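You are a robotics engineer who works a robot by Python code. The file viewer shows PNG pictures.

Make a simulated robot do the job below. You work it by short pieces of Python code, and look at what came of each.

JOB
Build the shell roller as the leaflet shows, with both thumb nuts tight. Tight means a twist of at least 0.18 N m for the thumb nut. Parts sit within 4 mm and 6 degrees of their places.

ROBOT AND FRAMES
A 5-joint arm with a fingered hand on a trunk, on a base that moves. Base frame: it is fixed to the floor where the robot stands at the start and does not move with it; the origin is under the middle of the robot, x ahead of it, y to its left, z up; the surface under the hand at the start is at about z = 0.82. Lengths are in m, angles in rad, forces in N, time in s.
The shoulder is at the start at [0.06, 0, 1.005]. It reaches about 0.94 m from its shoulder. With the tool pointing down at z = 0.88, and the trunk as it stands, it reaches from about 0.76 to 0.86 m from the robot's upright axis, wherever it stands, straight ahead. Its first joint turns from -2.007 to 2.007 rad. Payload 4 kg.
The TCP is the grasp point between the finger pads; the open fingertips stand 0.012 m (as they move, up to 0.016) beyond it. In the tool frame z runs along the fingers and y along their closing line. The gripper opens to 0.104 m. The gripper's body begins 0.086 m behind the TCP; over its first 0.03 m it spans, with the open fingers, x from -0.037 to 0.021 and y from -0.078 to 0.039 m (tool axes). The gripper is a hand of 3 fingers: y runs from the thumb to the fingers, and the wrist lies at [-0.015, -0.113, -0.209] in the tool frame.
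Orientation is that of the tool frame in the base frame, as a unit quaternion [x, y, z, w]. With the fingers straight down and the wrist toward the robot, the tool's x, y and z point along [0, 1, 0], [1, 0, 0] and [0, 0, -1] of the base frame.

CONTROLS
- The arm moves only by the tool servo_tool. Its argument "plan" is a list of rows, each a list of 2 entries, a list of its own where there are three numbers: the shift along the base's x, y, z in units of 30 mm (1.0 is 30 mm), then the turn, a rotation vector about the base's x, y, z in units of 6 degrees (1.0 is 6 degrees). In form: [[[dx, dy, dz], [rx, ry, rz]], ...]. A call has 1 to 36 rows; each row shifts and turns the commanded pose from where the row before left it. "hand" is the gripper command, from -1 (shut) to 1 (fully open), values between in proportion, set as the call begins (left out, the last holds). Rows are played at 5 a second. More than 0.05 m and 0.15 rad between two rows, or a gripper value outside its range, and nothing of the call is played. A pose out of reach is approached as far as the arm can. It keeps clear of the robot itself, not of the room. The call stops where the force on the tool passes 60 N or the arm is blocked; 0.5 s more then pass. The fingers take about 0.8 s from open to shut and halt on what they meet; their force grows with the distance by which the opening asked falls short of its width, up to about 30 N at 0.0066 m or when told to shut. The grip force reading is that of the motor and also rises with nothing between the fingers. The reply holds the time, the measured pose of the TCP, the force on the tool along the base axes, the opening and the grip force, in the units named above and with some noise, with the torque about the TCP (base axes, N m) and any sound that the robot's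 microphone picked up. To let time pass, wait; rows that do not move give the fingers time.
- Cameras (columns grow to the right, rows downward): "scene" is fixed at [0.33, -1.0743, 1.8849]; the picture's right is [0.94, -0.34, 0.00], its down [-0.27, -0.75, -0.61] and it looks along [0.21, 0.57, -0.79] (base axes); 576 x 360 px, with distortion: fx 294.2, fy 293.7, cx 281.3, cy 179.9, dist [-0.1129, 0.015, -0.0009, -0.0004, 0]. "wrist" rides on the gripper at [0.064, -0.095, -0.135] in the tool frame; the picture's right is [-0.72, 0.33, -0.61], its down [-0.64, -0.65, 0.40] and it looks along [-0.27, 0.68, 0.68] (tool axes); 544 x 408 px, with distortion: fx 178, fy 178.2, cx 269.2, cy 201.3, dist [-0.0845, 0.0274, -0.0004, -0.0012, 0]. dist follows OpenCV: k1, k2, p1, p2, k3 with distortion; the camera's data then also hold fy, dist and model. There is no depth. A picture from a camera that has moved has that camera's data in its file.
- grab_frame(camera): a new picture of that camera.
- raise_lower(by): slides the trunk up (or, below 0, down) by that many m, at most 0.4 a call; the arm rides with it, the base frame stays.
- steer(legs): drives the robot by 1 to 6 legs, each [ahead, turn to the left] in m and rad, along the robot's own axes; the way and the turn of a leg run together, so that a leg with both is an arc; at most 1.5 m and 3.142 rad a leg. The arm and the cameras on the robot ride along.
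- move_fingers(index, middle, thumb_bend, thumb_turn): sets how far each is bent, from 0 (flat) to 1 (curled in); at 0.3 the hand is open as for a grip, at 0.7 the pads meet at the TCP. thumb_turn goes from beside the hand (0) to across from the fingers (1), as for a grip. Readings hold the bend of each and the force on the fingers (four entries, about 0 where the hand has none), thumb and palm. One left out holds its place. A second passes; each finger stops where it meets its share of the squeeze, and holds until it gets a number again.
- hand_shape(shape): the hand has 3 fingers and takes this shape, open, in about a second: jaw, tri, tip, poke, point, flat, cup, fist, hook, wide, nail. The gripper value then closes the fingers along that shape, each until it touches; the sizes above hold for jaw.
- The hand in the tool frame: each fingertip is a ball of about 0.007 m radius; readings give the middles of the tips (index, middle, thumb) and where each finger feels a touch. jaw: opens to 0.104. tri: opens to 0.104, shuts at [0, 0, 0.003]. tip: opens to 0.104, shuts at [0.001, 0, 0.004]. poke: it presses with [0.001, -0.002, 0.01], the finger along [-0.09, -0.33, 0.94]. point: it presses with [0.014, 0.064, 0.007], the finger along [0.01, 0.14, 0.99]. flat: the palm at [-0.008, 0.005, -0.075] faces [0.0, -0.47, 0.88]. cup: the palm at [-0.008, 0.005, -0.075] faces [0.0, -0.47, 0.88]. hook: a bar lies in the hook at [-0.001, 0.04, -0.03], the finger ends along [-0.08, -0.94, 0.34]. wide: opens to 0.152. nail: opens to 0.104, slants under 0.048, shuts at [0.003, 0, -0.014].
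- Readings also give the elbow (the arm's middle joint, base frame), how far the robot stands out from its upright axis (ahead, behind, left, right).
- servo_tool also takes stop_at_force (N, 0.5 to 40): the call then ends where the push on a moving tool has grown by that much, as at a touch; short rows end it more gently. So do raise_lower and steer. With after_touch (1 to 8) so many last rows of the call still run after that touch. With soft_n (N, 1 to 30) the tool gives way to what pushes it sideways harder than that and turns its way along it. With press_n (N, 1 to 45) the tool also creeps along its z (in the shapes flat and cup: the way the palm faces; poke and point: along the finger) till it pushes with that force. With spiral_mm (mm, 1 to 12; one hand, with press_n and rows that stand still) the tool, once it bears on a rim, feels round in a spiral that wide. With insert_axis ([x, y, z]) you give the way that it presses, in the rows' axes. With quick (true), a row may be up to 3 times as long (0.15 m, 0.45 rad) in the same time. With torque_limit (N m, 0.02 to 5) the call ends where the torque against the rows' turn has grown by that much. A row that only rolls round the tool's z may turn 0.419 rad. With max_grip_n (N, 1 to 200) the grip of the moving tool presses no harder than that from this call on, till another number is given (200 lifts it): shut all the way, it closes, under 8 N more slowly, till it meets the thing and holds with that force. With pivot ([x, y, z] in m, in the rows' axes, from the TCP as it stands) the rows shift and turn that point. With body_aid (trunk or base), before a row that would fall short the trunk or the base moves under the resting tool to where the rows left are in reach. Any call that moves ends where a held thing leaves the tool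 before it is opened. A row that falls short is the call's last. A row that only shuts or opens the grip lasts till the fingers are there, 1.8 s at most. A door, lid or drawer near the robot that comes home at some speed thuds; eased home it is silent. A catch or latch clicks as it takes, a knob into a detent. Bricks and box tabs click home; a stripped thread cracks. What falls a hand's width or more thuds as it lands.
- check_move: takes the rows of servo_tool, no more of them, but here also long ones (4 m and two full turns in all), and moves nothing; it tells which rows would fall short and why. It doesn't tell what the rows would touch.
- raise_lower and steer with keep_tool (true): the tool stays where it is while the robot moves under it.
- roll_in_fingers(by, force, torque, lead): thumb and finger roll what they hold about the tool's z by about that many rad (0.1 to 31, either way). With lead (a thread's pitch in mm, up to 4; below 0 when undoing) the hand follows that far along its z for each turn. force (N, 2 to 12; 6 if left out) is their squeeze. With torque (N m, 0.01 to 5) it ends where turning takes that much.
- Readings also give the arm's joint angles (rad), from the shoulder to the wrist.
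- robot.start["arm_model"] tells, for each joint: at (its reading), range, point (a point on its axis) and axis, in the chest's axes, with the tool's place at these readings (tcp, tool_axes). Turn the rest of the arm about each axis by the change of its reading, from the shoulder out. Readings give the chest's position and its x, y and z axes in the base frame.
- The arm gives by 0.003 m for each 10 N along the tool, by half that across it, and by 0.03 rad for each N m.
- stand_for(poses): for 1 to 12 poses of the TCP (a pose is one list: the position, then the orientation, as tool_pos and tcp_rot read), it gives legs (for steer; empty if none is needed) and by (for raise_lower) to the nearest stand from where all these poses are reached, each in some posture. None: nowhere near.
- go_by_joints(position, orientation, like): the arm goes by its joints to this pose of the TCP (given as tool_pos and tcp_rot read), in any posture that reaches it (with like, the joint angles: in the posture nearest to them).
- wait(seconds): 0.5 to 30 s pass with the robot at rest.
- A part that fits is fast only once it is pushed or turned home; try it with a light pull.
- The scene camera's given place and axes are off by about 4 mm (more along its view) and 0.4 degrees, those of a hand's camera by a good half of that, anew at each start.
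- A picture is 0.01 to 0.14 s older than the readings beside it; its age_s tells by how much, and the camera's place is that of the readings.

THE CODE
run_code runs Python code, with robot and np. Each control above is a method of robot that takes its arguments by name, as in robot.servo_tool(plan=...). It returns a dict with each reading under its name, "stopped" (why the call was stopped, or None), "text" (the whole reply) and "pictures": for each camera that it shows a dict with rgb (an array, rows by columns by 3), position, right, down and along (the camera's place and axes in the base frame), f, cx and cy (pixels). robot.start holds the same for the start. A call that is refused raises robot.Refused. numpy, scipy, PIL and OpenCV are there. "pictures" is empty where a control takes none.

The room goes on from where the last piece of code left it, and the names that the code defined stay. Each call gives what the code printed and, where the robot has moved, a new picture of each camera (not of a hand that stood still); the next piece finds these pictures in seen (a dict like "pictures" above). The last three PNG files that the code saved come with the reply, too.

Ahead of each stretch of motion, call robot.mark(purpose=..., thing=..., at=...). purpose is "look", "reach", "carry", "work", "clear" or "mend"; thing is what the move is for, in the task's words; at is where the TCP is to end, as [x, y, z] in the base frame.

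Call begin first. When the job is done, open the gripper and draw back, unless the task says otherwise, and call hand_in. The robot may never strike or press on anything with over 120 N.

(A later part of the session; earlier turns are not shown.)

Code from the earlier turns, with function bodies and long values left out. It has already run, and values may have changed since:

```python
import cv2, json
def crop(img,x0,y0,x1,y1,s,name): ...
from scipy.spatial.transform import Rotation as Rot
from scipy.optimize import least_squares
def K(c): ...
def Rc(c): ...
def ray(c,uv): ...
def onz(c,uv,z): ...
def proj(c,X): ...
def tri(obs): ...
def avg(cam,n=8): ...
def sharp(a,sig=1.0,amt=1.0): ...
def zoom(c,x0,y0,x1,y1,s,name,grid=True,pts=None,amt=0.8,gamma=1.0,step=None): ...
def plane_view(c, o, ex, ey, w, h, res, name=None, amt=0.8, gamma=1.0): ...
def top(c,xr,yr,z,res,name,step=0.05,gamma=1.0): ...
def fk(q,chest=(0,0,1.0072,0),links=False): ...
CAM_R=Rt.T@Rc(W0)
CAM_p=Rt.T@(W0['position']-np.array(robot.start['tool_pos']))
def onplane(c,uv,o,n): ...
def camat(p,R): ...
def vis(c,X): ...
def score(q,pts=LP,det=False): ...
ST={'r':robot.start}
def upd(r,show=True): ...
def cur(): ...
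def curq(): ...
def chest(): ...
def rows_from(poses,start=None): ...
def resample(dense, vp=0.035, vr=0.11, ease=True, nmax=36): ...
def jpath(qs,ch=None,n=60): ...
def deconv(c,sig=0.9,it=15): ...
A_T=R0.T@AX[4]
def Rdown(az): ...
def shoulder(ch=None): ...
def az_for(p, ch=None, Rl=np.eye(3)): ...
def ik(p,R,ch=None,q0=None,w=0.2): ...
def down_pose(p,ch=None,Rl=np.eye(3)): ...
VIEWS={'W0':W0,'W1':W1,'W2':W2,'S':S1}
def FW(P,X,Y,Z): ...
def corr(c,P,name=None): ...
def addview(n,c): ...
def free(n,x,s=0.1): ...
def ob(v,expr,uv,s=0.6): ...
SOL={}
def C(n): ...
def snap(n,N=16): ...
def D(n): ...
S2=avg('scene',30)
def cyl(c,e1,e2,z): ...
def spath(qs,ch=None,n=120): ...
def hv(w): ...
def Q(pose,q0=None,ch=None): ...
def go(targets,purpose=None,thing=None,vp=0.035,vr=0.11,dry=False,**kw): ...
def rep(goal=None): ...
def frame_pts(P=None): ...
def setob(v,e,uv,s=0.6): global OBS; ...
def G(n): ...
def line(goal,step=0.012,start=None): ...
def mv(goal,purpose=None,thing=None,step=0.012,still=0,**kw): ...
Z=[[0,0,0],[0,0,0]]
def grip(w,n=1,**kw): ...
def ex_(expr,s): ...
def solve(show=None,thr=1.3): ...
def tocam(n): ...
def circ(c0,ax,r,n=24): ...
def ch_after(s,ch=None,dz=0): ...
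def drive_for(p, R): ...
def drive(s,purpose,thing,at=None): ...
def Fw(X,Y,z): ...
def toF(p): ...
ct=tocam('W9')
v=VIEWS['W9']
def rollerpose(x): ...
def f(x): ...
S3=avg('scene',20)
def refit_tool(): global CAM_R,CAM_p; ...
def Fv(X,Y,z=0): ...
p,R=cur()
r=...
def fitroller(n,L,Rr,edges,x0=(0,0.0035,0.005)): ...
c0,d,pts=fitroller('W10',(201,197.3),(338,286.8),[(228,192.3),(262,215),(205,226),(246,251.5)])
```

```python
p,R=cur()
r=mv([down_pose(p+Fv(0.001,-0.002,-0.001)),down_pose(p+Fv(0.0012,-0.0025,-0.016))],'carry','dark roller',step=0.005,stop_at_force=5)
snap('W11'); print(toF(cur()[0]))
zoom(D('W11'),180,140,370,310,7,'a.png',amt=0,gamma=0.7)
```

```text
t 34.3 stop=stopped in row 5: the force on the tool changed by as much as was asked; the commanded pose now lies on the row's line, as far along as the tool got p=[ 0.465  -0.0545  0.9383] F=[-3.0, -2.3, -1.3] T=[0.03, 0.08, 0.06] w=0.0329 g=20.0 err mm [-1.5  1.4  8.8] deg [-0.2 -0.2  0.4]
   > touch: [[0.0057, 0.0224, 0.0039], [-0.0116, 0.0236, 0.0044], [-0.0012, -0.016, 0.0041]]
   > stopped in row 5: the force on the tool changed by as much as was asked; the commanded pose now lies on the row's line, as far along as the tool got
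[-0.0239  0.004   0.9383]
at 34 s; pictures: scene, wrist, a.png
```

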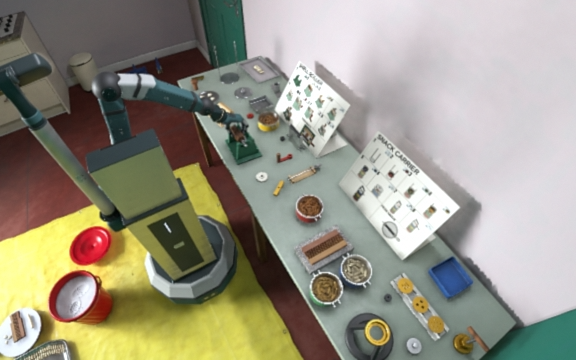

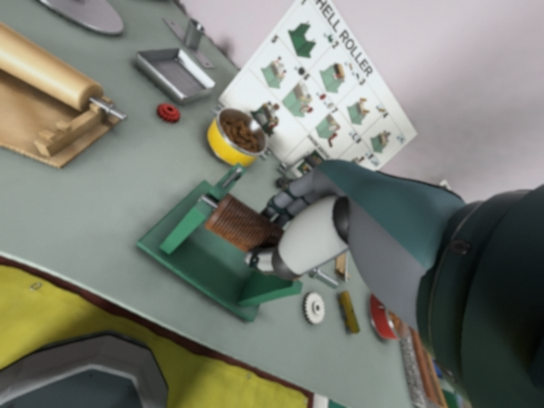

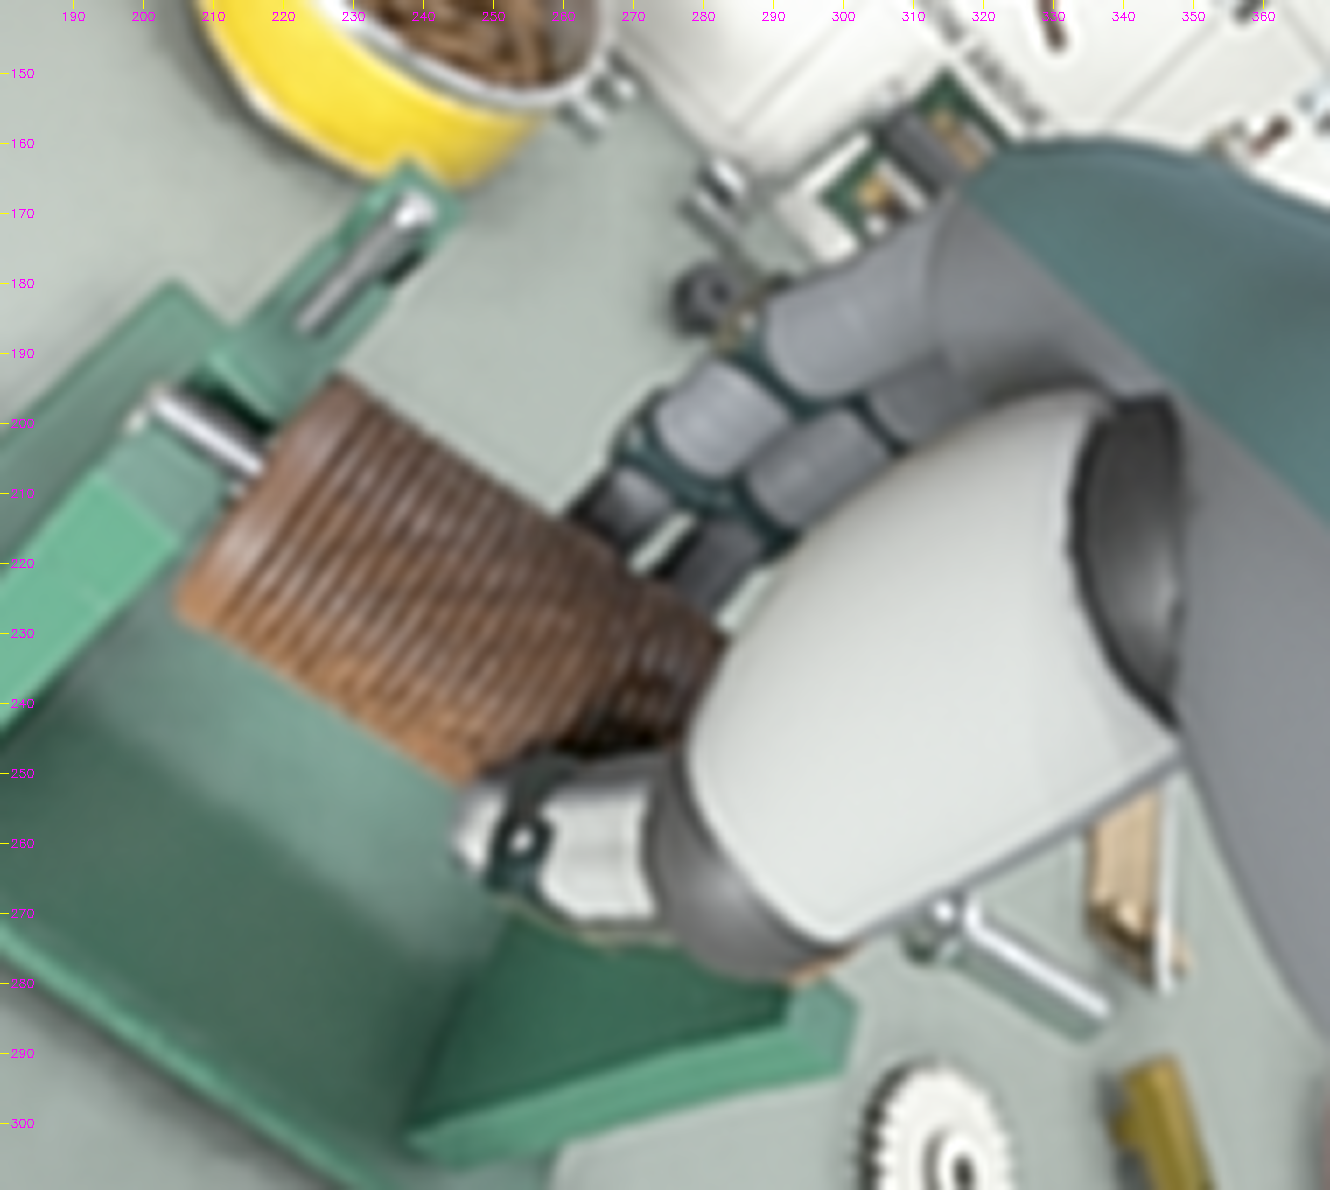

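```python
c0,d,pts=fitroller('W11',(201,197.5),(335.5,285.8),[(228,192.5),(262,215),(204.5,226.5),(246,252)])
zoom(D('W11'),130,140,370,330,6,'a.png',amt=0,gamma=0.7,pts=np.r_[pts,proj(C('W11'),frame_pts())])
S3=avg('scene',20); zoom(deconv(S3,0.7,15),210,95,275,170,15,'b.png',amt=0,gamma=0.7,pts=proj(C('S'),frame_pts()))
r=upd(robot.wait(seconds=0.5),False); rep()
```

```text
[ 0.0001  0.0025  0.0075  0.135  -0.023 ] [ 7.734  -1.3195] [-0.4  0.7  0.  -0.2 -0.5  0.5  1.1  0.4  0.  -1.   0.8]
[[-0.0257  0.07    0.922 ]
 [-0.0248  0.0527  0.9244]
 [-0.0193 -0.0472  0.9383]
 [-0.0183 -0.066   0.9409]
 [-0.0164 -0.1006  0.9457]]
t 34.8 stop=None p=[ 0.4649 -0.0547  0.9385] F=[-1.3, -0.7, -2.5] T=[0.01, 0.02, 0.09] w=0.0328 g=19.5
   > mean force: [-2.21, -0.98, -1.63]
   > touch: [[0.0064, 0.0218, 0.0031], [-0.0112, 0.0234, 0.0052], [-0.0011, -0.0163, 0.0033]]
at 35 s; pictures: scene, wrist, a.png, b.png
```

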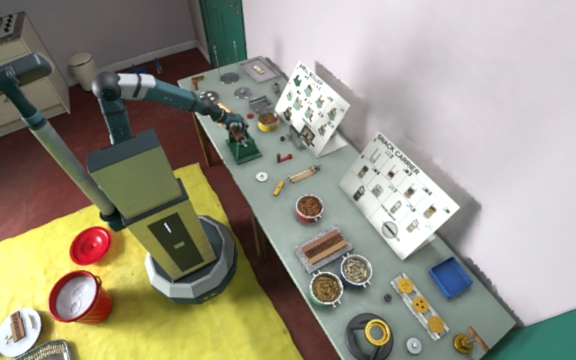

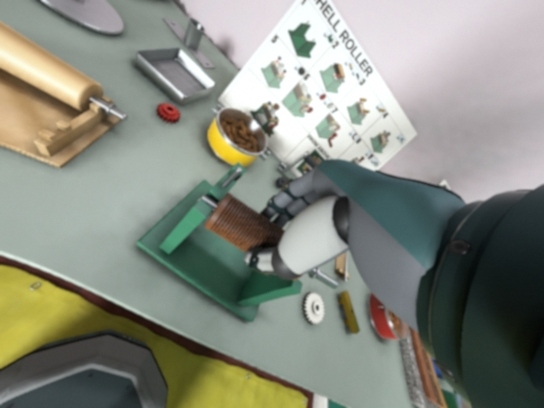

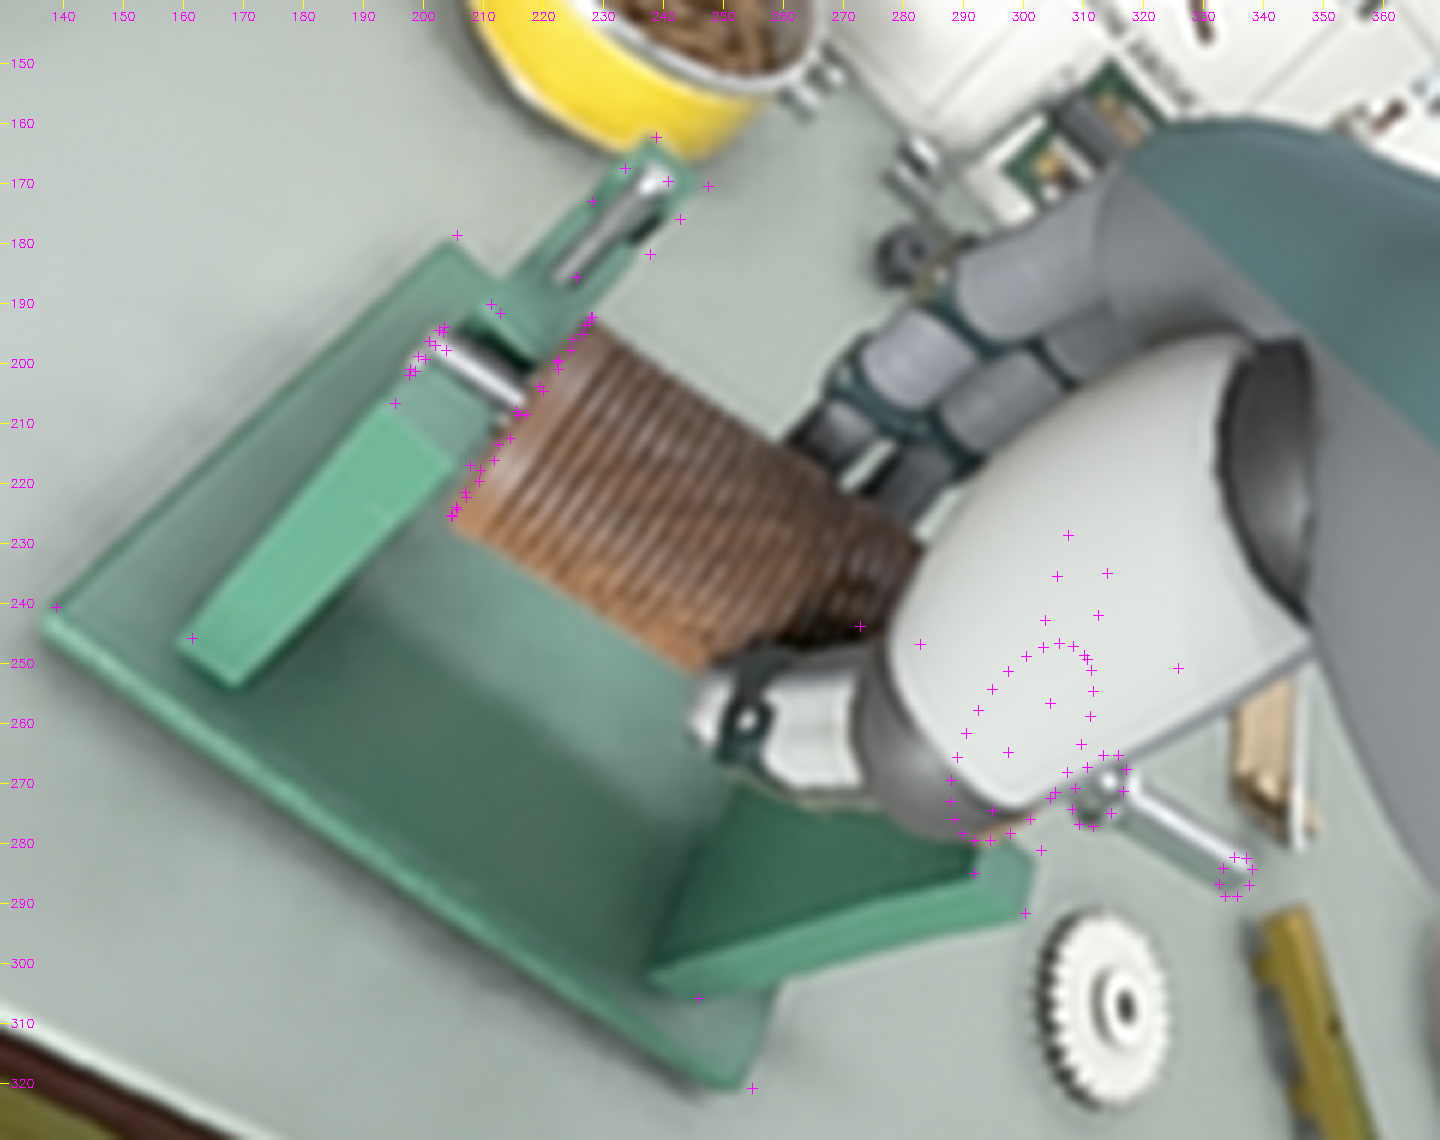

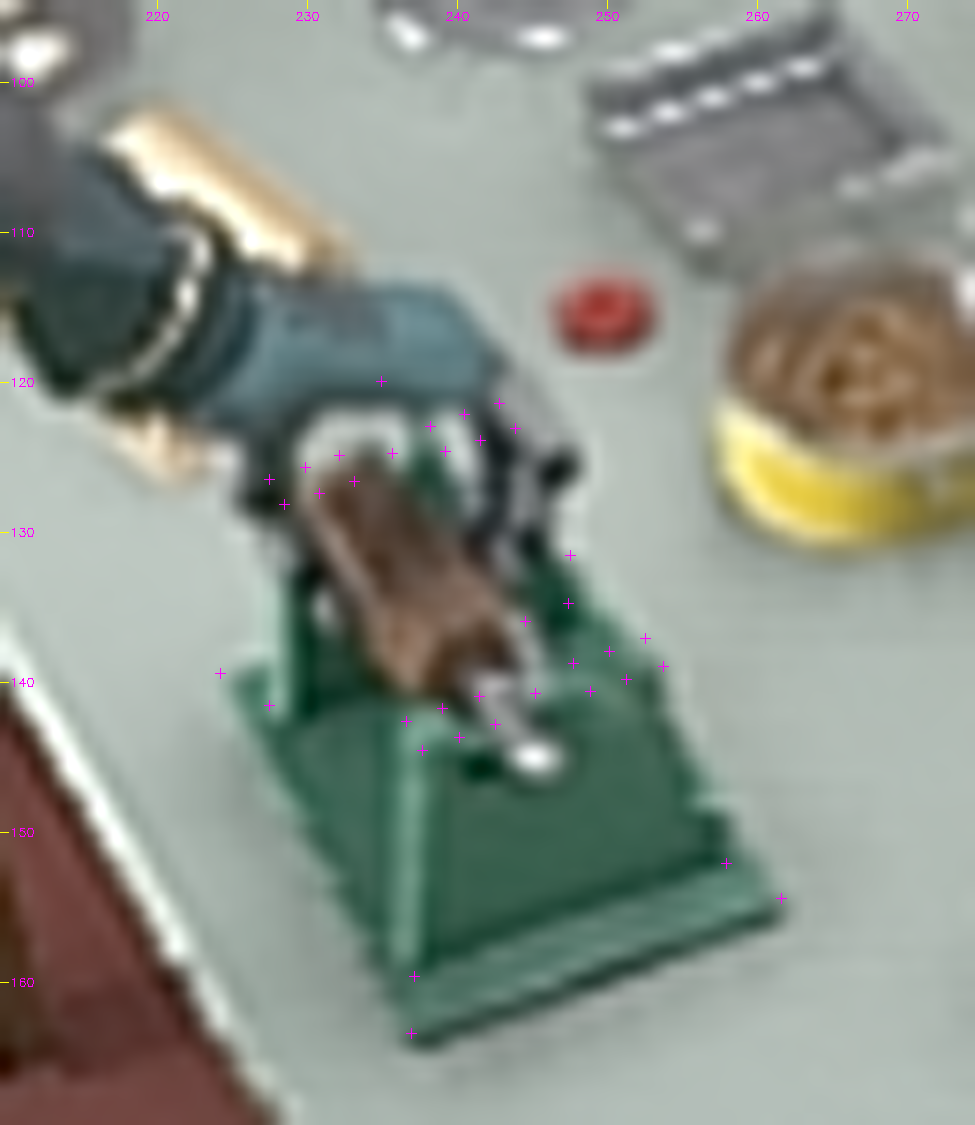

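```python
p,R=cur()
r=mv([down_pose(p+Fv(-0.0018,-0.002,-0.001)),down_pose(p+Fv(-0.0018,-0.0028,-0.014))],'carry','dark roller',step=0.005,stop_at_force=5,still=2)
snap('W12'); print(toF(cur()[0]))
zoom(D('W12'),130,140,370,330,6,'a.png',amt=0,gamma=0.7,pts=proj(C('W12'),frame_pts()))
```

```text
t 36.0 stop=stopped in row 3: the force on the tool changed by as much as was asked; the commanded pose now lies on the row's line, as far along as the tool got p=[ 0.463  -0.0566  0.9381] F=[-2.4, 2.8, -0.8] T=[0.05, 0.05, 0.13] w=0.0329 g=19.7 err mm [-0.4  1.1 13.6] deg [ 0.  -0.2  0.2]
   > touch: [[0.0061, 0.0206, 0.004], [-0.0115, 0.0231, 0.0037], [0.0005, -0.0156, 0.004]]
   > stopped in row 3: the force on the tool changed by as much as was asked; the commanded pose now lies on the row's line, as far along as the tool got
[-0.0261  0.0021  0.9381]
at 36 s; pictures: scene, wrist, a.png
```

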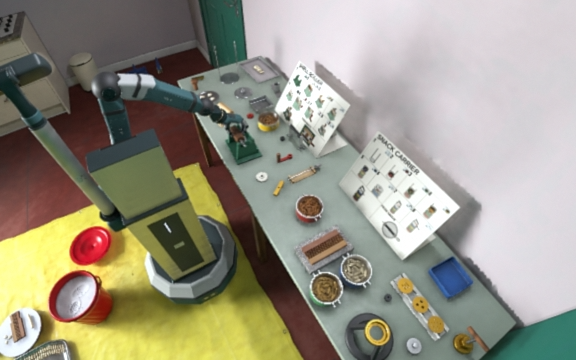

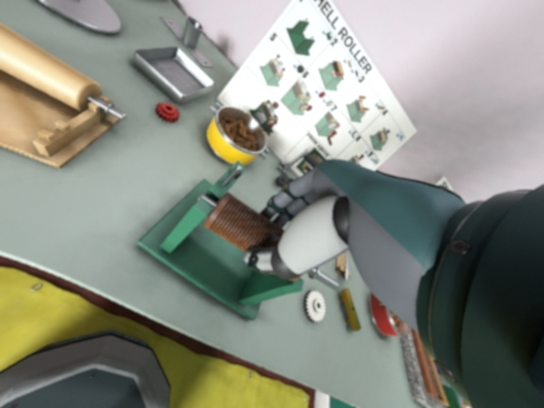

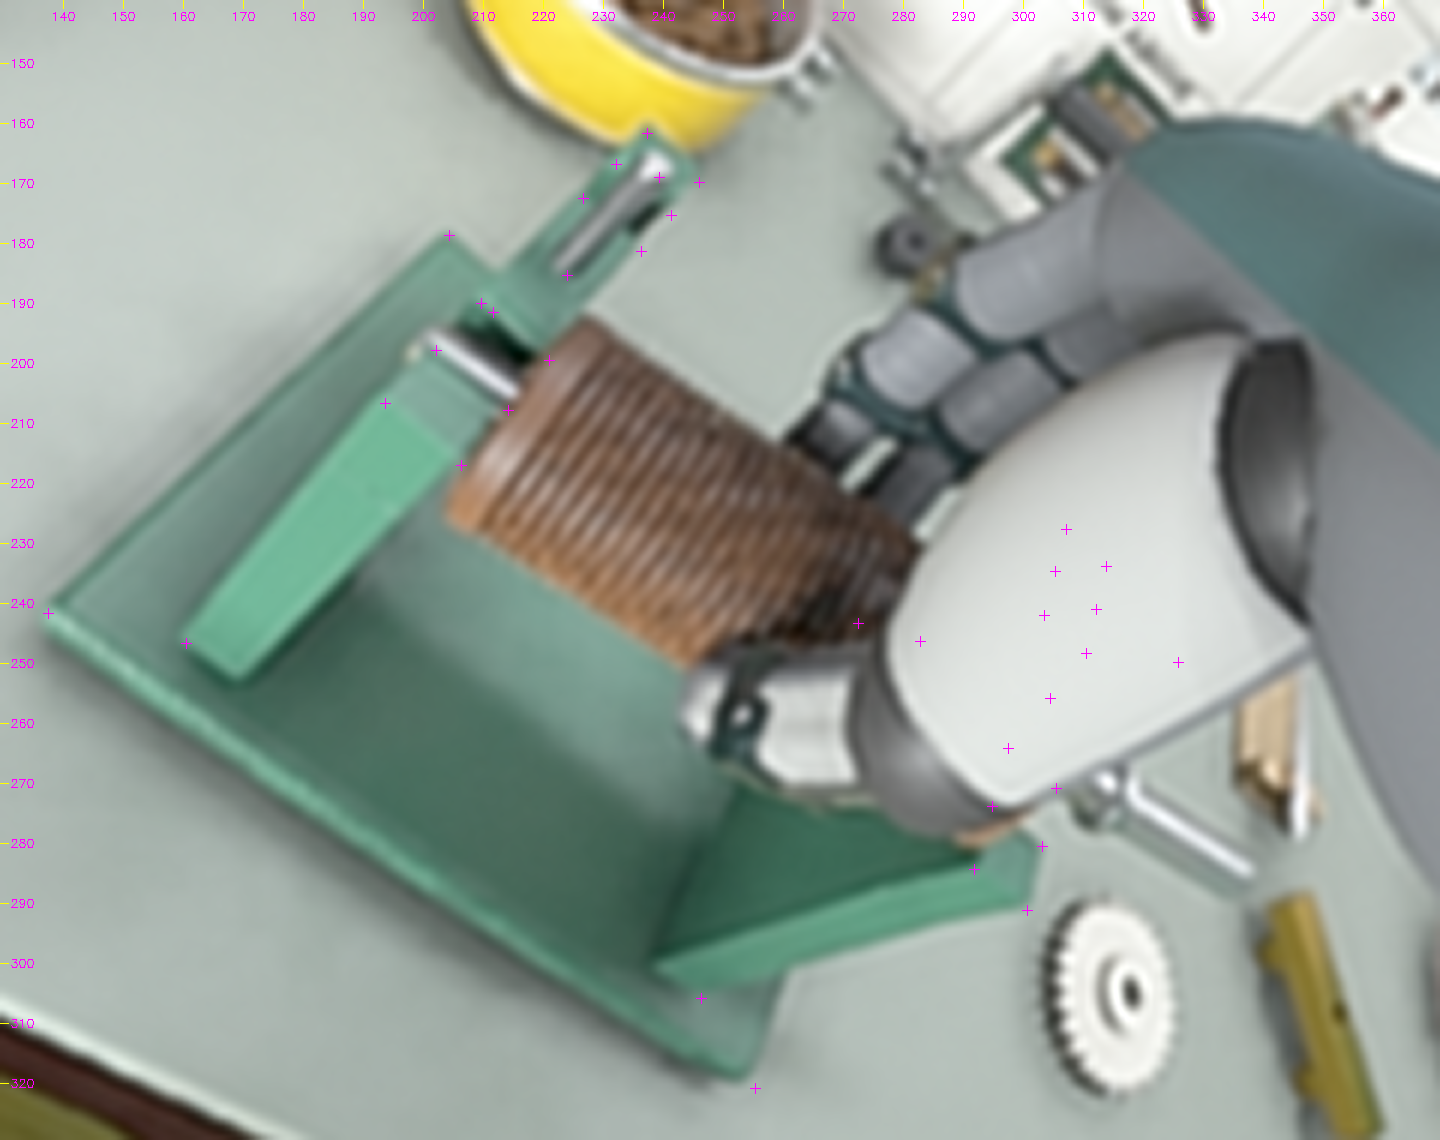

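```python
print(ST['r']['fingertips'],ST['r']['finger forces'])
p,R=cur()
r=mv([down_pose(p+Fv(0,0.0008,-0.003)),down_pose(p+Fv(0,0.0008,-0.014))],'carry','dark roller',step=0.003,stop_at_force=8,soft_n=2,max_grip_n=10,still=0)
snap('W13'); print(toF(cur()[0])); print(ST['r']['fingertips'],ST['r']['finger forces'])
zoom(D('W13'),130,140,370,330,6,'a.png',amt=0,gamma=0.7,pts=proj(C('W13'),frame_pts()))
```

```text
[[0.006, 0.0266, 0.0041], [-0.0117, 0.0272, 0.0035], [-0.0005, -0.0204, 0.0032]] [10.3, 5.3, 0.1, 0.0, 16.5, 0.1]
t 37.5 stop=stopped in row 5: the force on the tool changed by as much as was asked; the commanded pose now lies on the row's line, as far along as the tool got p=[ 0.4651 -0.0568  0.9342] F=[-3.2, 1.1, -1.2] T=[0.0, 0.01, 0.0] w=0.0345 g=10.5 err mm [ 2.2 -1.  10.1] deg [ 0.1 -0.2 -0.2]
   > touch: [[0.0063, 0.0223, 0.0045], [-0.0106, 0.0227, 0.0042], [0.0015, -0.017, 0.004]]
   > stopped in row 5: the force on the tool changed by as much as was asked; the commanded pose now lies on the row's line, as far along as the tool got
[-0.0241  0.0017  0.9342]
[[0.006, 0.0266, 0.0041], [-0.0102, 0.0267, 0.0033], [0.0009, -0.0226, 0.0026]] [4.4, 2.6, 0.1, 0.0, 9.5, 0.0]
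at 37 s; pictures: scene, wrist, a.png
```

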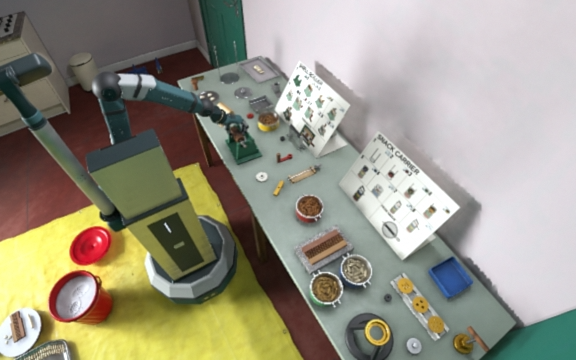

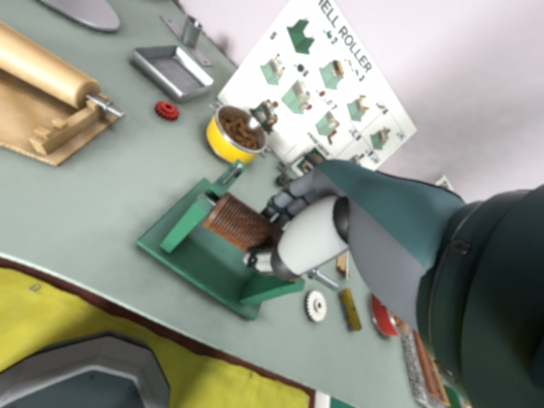

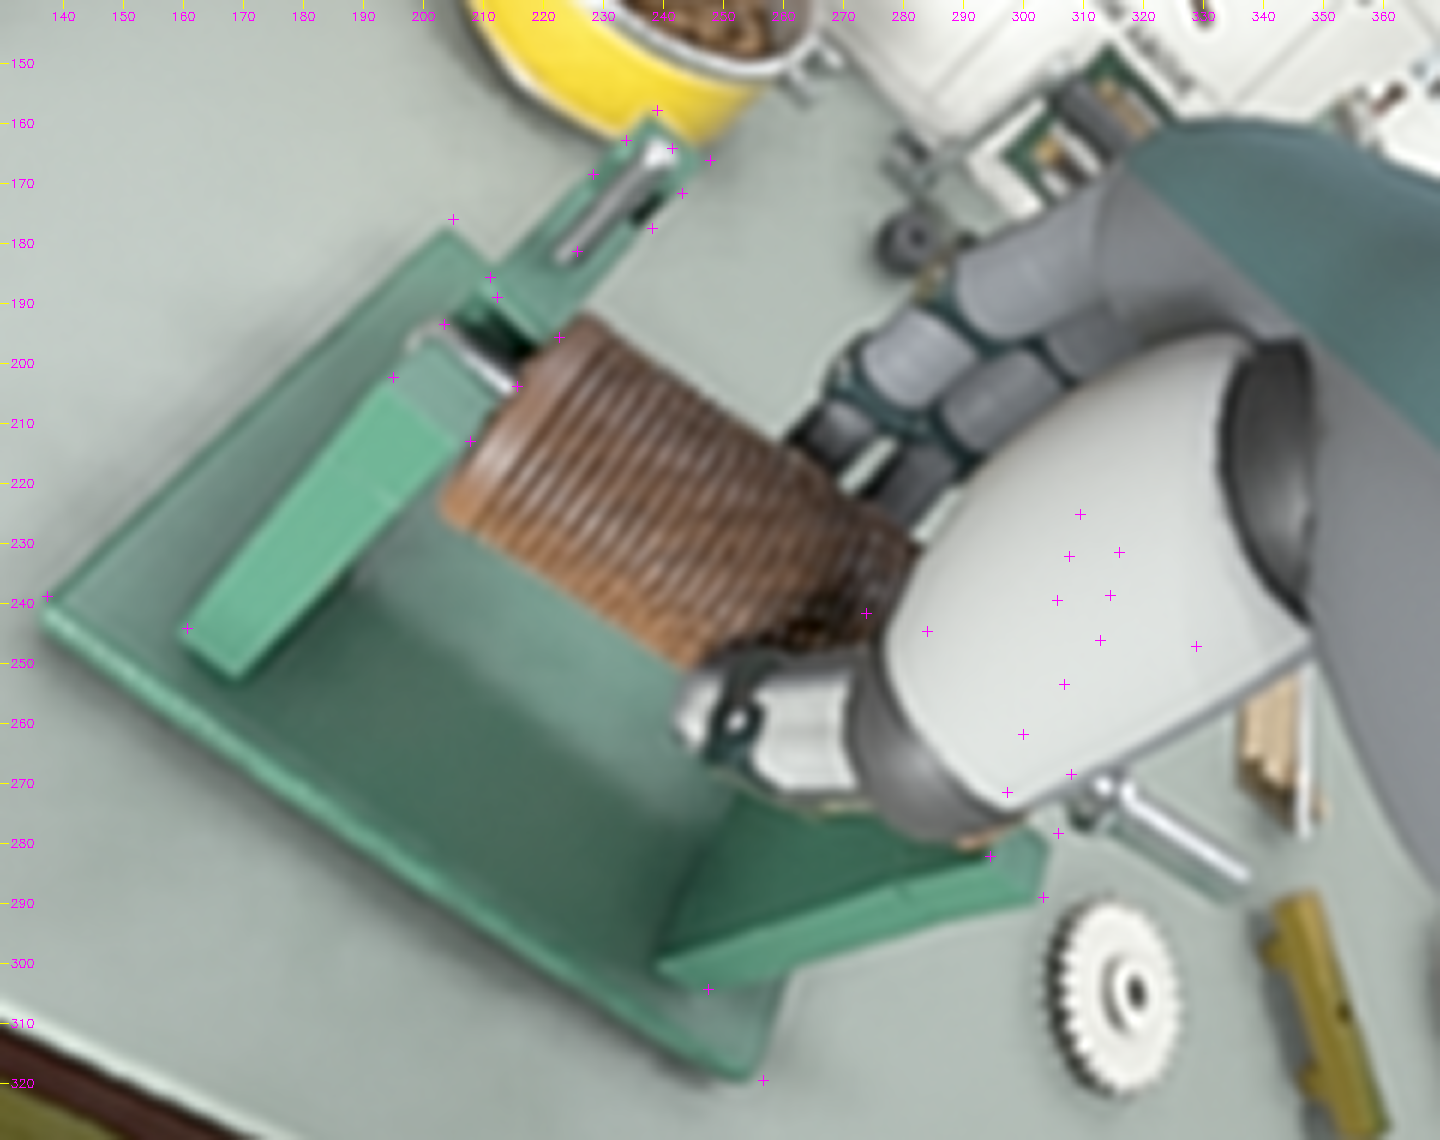

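```python
def rel(dp,n=1,rv=(0,0,0)): return [[[float(x)/0.03/n for x in dp],[float(x)/np.radians(6)/n for x in rv]]]*n
def do(rows,purpose=None,thing=None,**kw):
    if purpose: robot.mark(purpose=purpose,thing=thing,at=list(map(float,cur()[0]+0.03*np.sum([r[0] for r in rows],0))))
    r=upd(robot.servo_tool(plan=rows,**kw),False); rep(); print('   F-frame',toF(cur()[0]),'tips',r['fingertips'],r['finger forces']); return r
r=do(rel(Fv(-0.0022,0.0003,-0.001))+rel(Fv(0,0,-0.010),5)+[Z]*2,'carry','dark roller',stop_at_force=10)
snap('W14')
zoom(D('W14'),130,140,370,330,6,'a.png',amt=0,gamma=0.7,pts=proj(C('W14'),frame_pts()))
```

```text
t 39.2 stop=None p=[ 0.4621 -0.058   0.924 ] F=[-0.9, 0.3, 0.6] T=[0.01, 0.0, -0.01] w=0.0344 g=10.0
   > mean force: [-0.7, -0.25, -0.36]
   > touch: [[0.0059, 0.0213, 0.0053], [-0.0103, 0.0227, 0.0039], [0.0016, -0.016, 0.0042]]
   F-frame [-0.0272  0.0008  0.924 ] tips [[0.0061, 0.0269, 0.004], [-0.0102, 0.0267, 0.0033], [0.0009, -0.0226, 0.0026]] [4.9, 2.3, 0.0, 0.0, 7.9, 0.0]
at 39 s; pictures: scene, wrist, a.png
```

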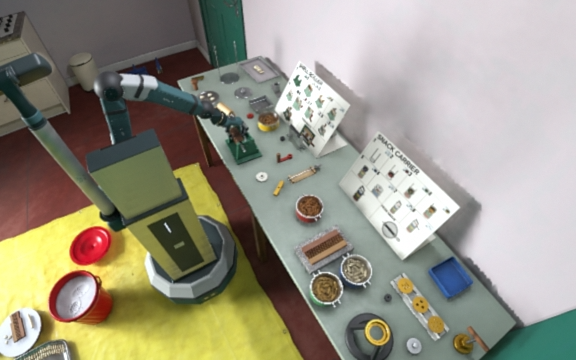

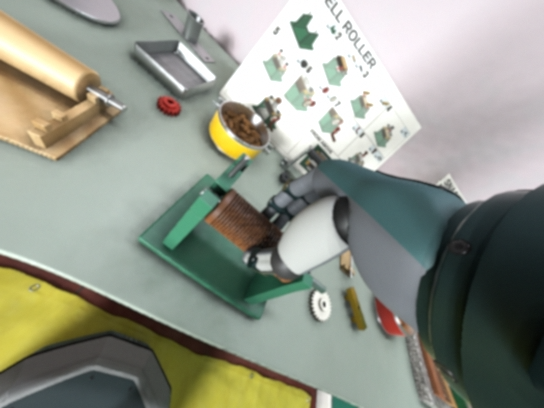

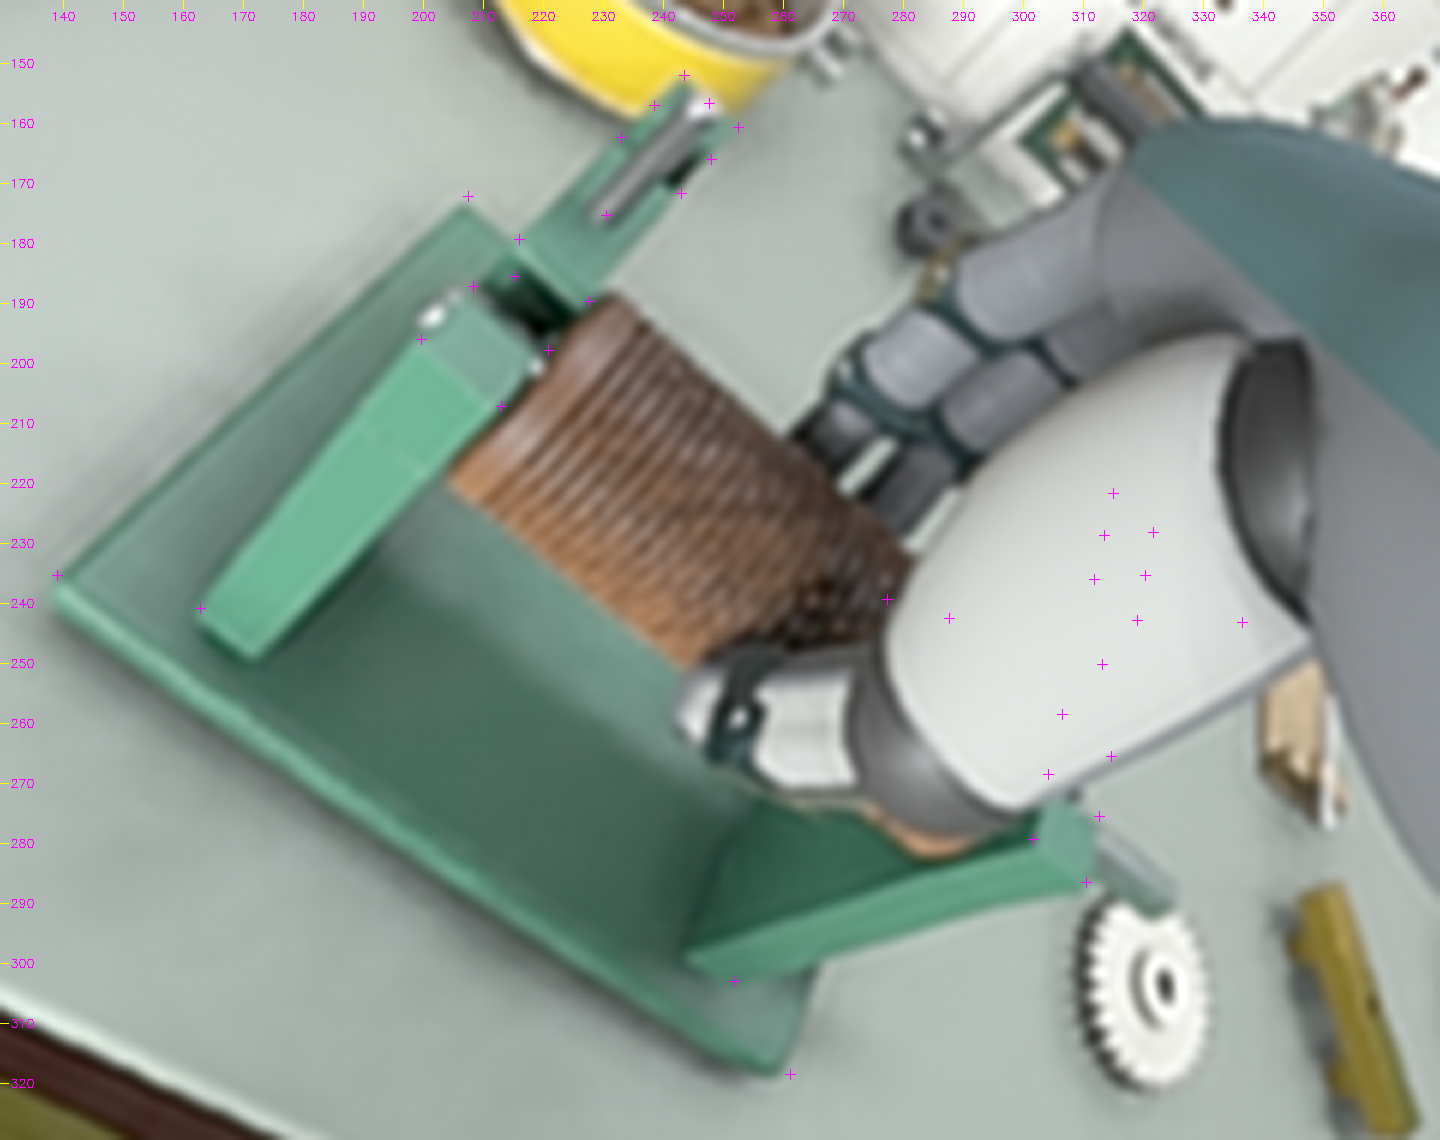

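```python
r=do(rel(Fv(0,0,-0.008),4)+[Z]*2,'carry','dark roller',stop_at_force=5)
snap('W15')
zoom(D('W15'),130,130,370,330,6,'a.png',amt=0,gamma=0.7,pts=proj(C('W15'),frame_pts()))
zoom(D('W15'),60,60,200,140,9,'b.png',amt=0,gamma=0.8)
```

```text
t 40.4 stop=stopped in row 3: the force on the tool changed by as much as was asked; the commanded pose now lies on the row's line, as far along as the tool got p=[ 0.4622 -0.0576  0.924 ] F=[-0.1, -1.5, -0.4] T=[0.0, 0.05, -0.02] w=0.0346 g=10.6
   > touch: [[0.0057, 0.0223, 0.0042], [-0.0109, 0.0215, 0.004], [0.0008, -0.0159, 0.0043]]
   > stopped in row 3: the force on the tool changed by as much as was asked; the commanded pose now lies on the row's line, as far along as the tool got
   F-frame [-0.0271  0.0012  0.924 ] tips [[0.0061, 0.0269, 0.004], [-0.0102, 0.0267, 0.0033], [0.0009, -0.0226, 0.0026]] [5.0, 2.5, 0.0, 0.0, 8.0, 0.1]
at 40 s; pictures: scene, wrist, a.png, b.png
```

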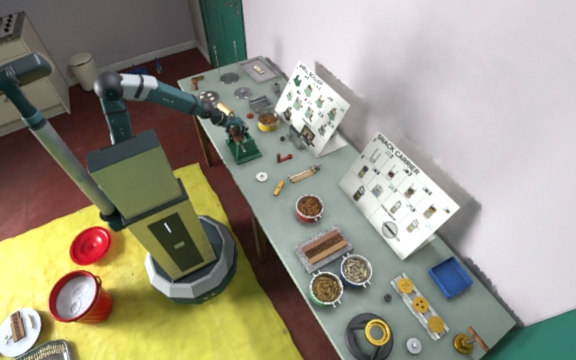

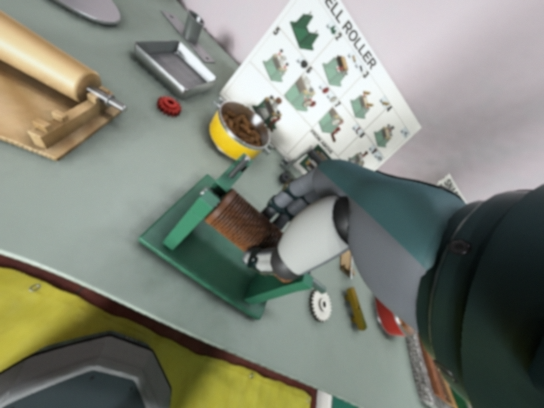

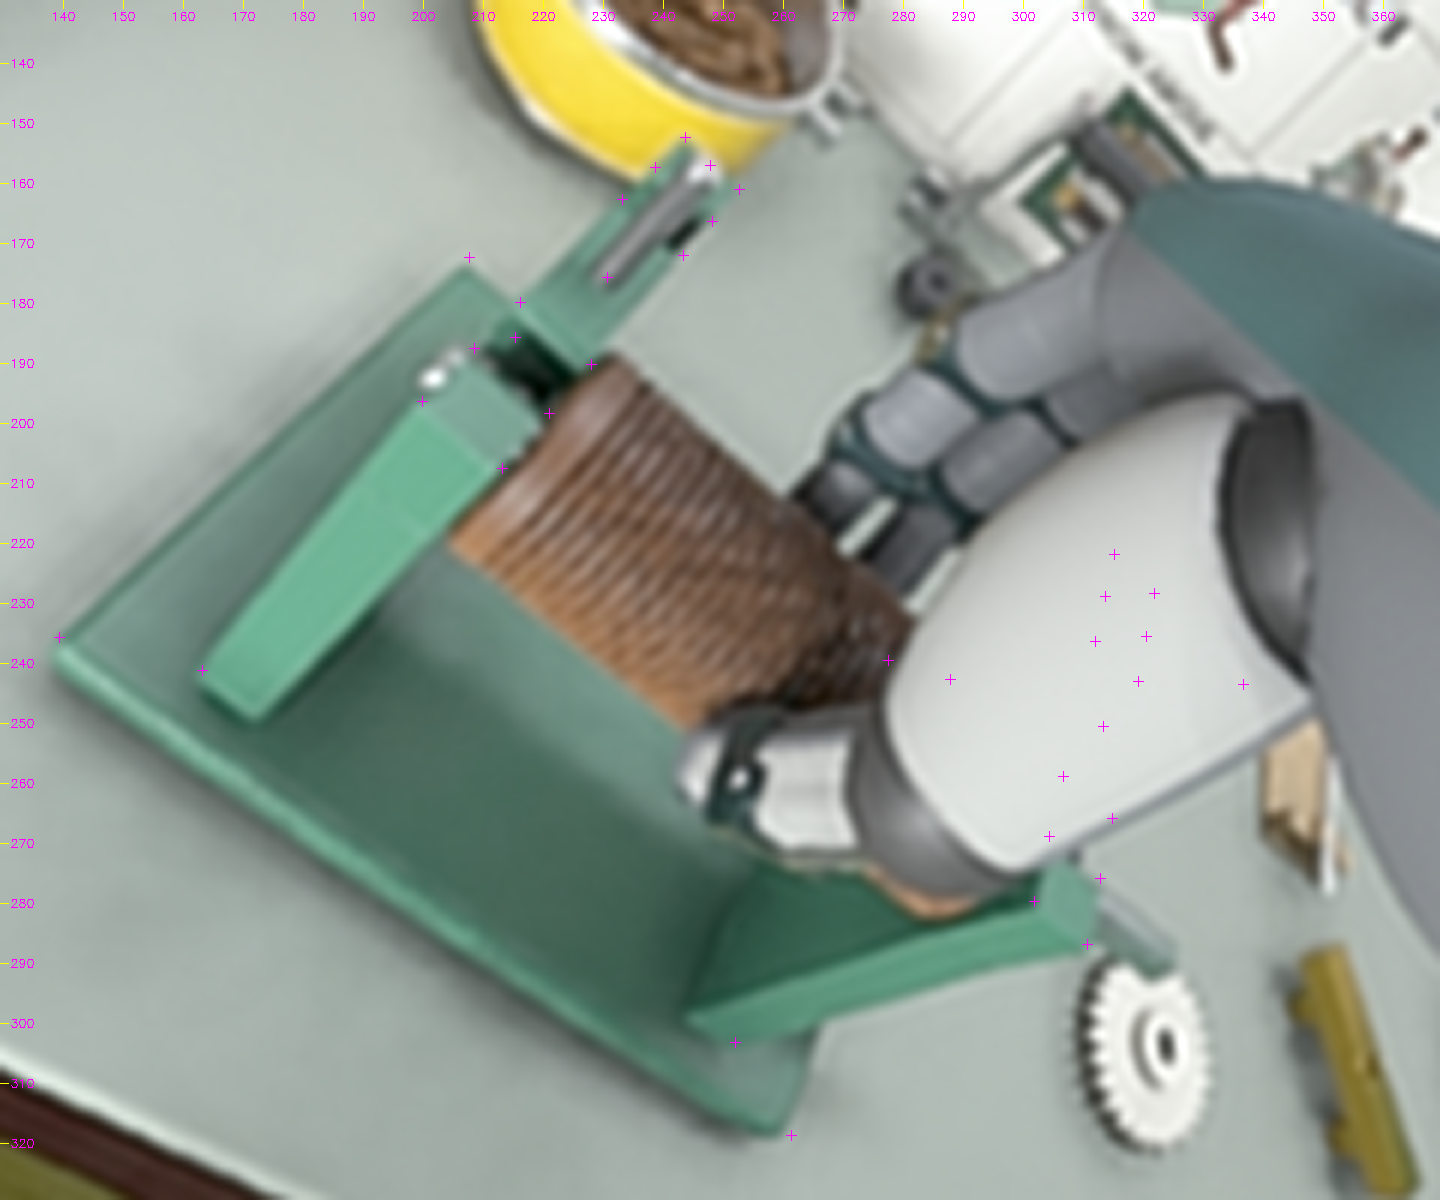

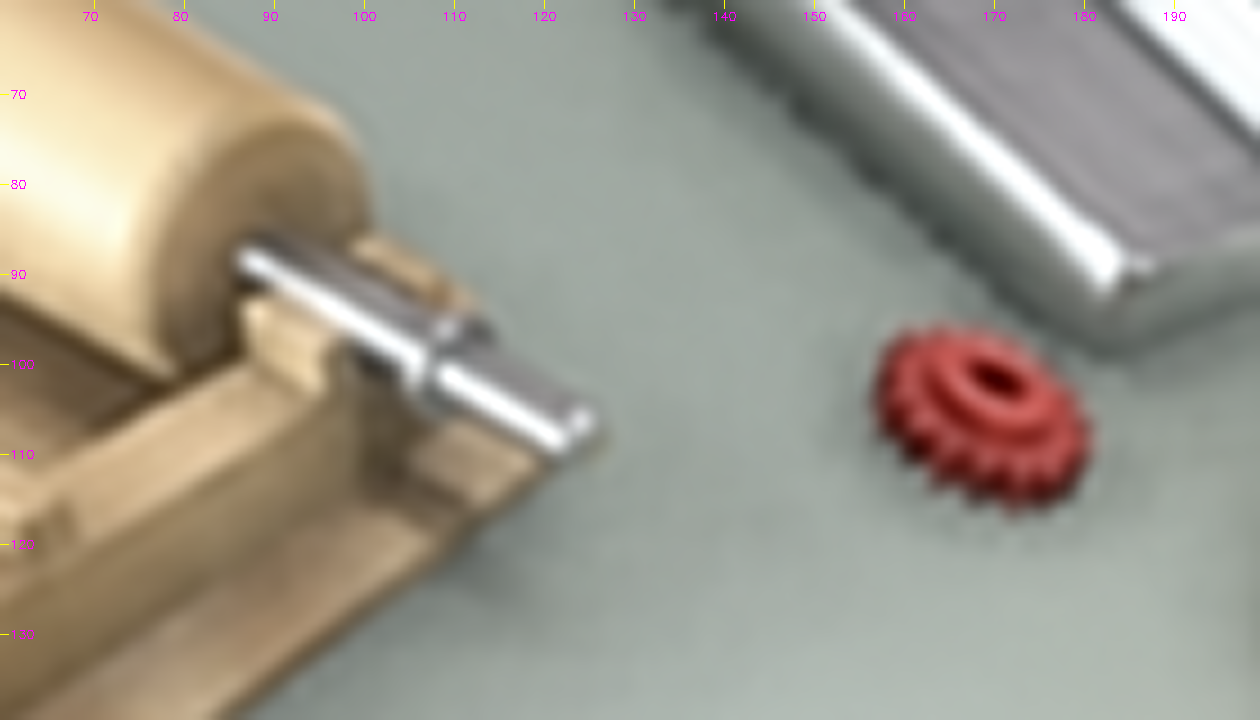

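```python
def Rx(deg): return Rot.from_euler('x',deg,degrees=True).as_matrix()
def Ry(deg): return Rot.from_euler('y',deg,degrees=True).as_matrix()
def Rz(deg): return Rot.from_euler('z',deg,degrees=True).as_matrix()
SC=np.degrees(np.arctan2(A_T[1],A_T[2]))
def shiftimg(a,b,box):
    x0,y0,x1,y1=box; g=lambda c:c['rgbf'][y0:y1,x0:x1].mean(2).astype(np.float32)
    A,B=g(a),g(b); A=(A-A.mean())/A.std(); B=(B-B.mean())/B.std(); W=np.eye(2,3,dtype=np.float32)
    cc,W=cv2.findTransformECC(A,B,W,cv2.MOTION_TRANSLATION,(3,100,1e-6),None,1); return W[:,2],round(cc,3)
S3=avg('scene',20); print('frame shift px',shiftimg(S2,S3,(230,151,266,168)),'ref',shiftimg(S2,S3,(272,149,296,166)))
d=G('lR')-G('lL'); d[2]=0; d/=np.linalg.norm(d); yawL=np.arctan2(d[0],-d[1]); cL=G('lL')+d*0.0675; print(cL,np.degrees(yawL))
yawL=np.radians(23.7)
RL=Rdown(yawL)@Rx(SC); pL=cL-RL[:,2]*0.006
preL=(pL-RL[:,2]*0.045+[0,0,0.005],RL)
robot.mark(purpose='clear',thing='dark roller',at=list(map(float,cur()[0]+[0,0,0.05])))
grip(0.058,max_grip_n=20)
p,R=cur()
go([down_pose(p+[0,0,0.05]),down_pose([0.47,0.06,0.995],Rl=Rx(15)),(preL[0]+[0,-0.02,0.04],RL),preL],'reach','light roller',hand=hv(0.056))
snap('W16'); print(curq())
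zoom(D('W16'),130,130,370,340,6,'a.png',amt=0,gamma=0.8,pts=proj(C('W16'),[G('lL'),G('lR'),cL,G('rkL'),G('rkR')]))
```

```text
frame shift px (array([-0.1815,  0.1259], dtype=float32), 0.976) ref (array([0.1046, 0.0192], dtype=float32), 0.998)
[0.4666 0.2449 0.8496] 23.63914062800203
t 41.5 stop=None p=[ 0.4635 -0.0572  0.9244] F=[-0.6, -0.8, -0.2] T=[0.0, -0.02, 0.01] w=0.0576 g=0.1
   > mean force: [-0.43, -0.13, 0.03]
[[0.0056, 0.0359, 0.0042], [-0.0112, 0.0364, 0.0038], [0.0002, -0.0378, 0.0032]] [0.1, 0.0, 0.0, 0.0, 0.1, 0.0]
t 44.7 stop=None p=[0.4963 0.2581 0.8966] F=[-0.5, -0.3, -0.4] T=[0.06, 0.01, -0.01] w=0.0565 g=0.1 err mm [1.6 0.8 1.3] deg [-0.3  0.2  0.2]
[1.103 0.915 0.913 1.319 0.239]
at 45 s; pictures: scene, wrist, a.png
```

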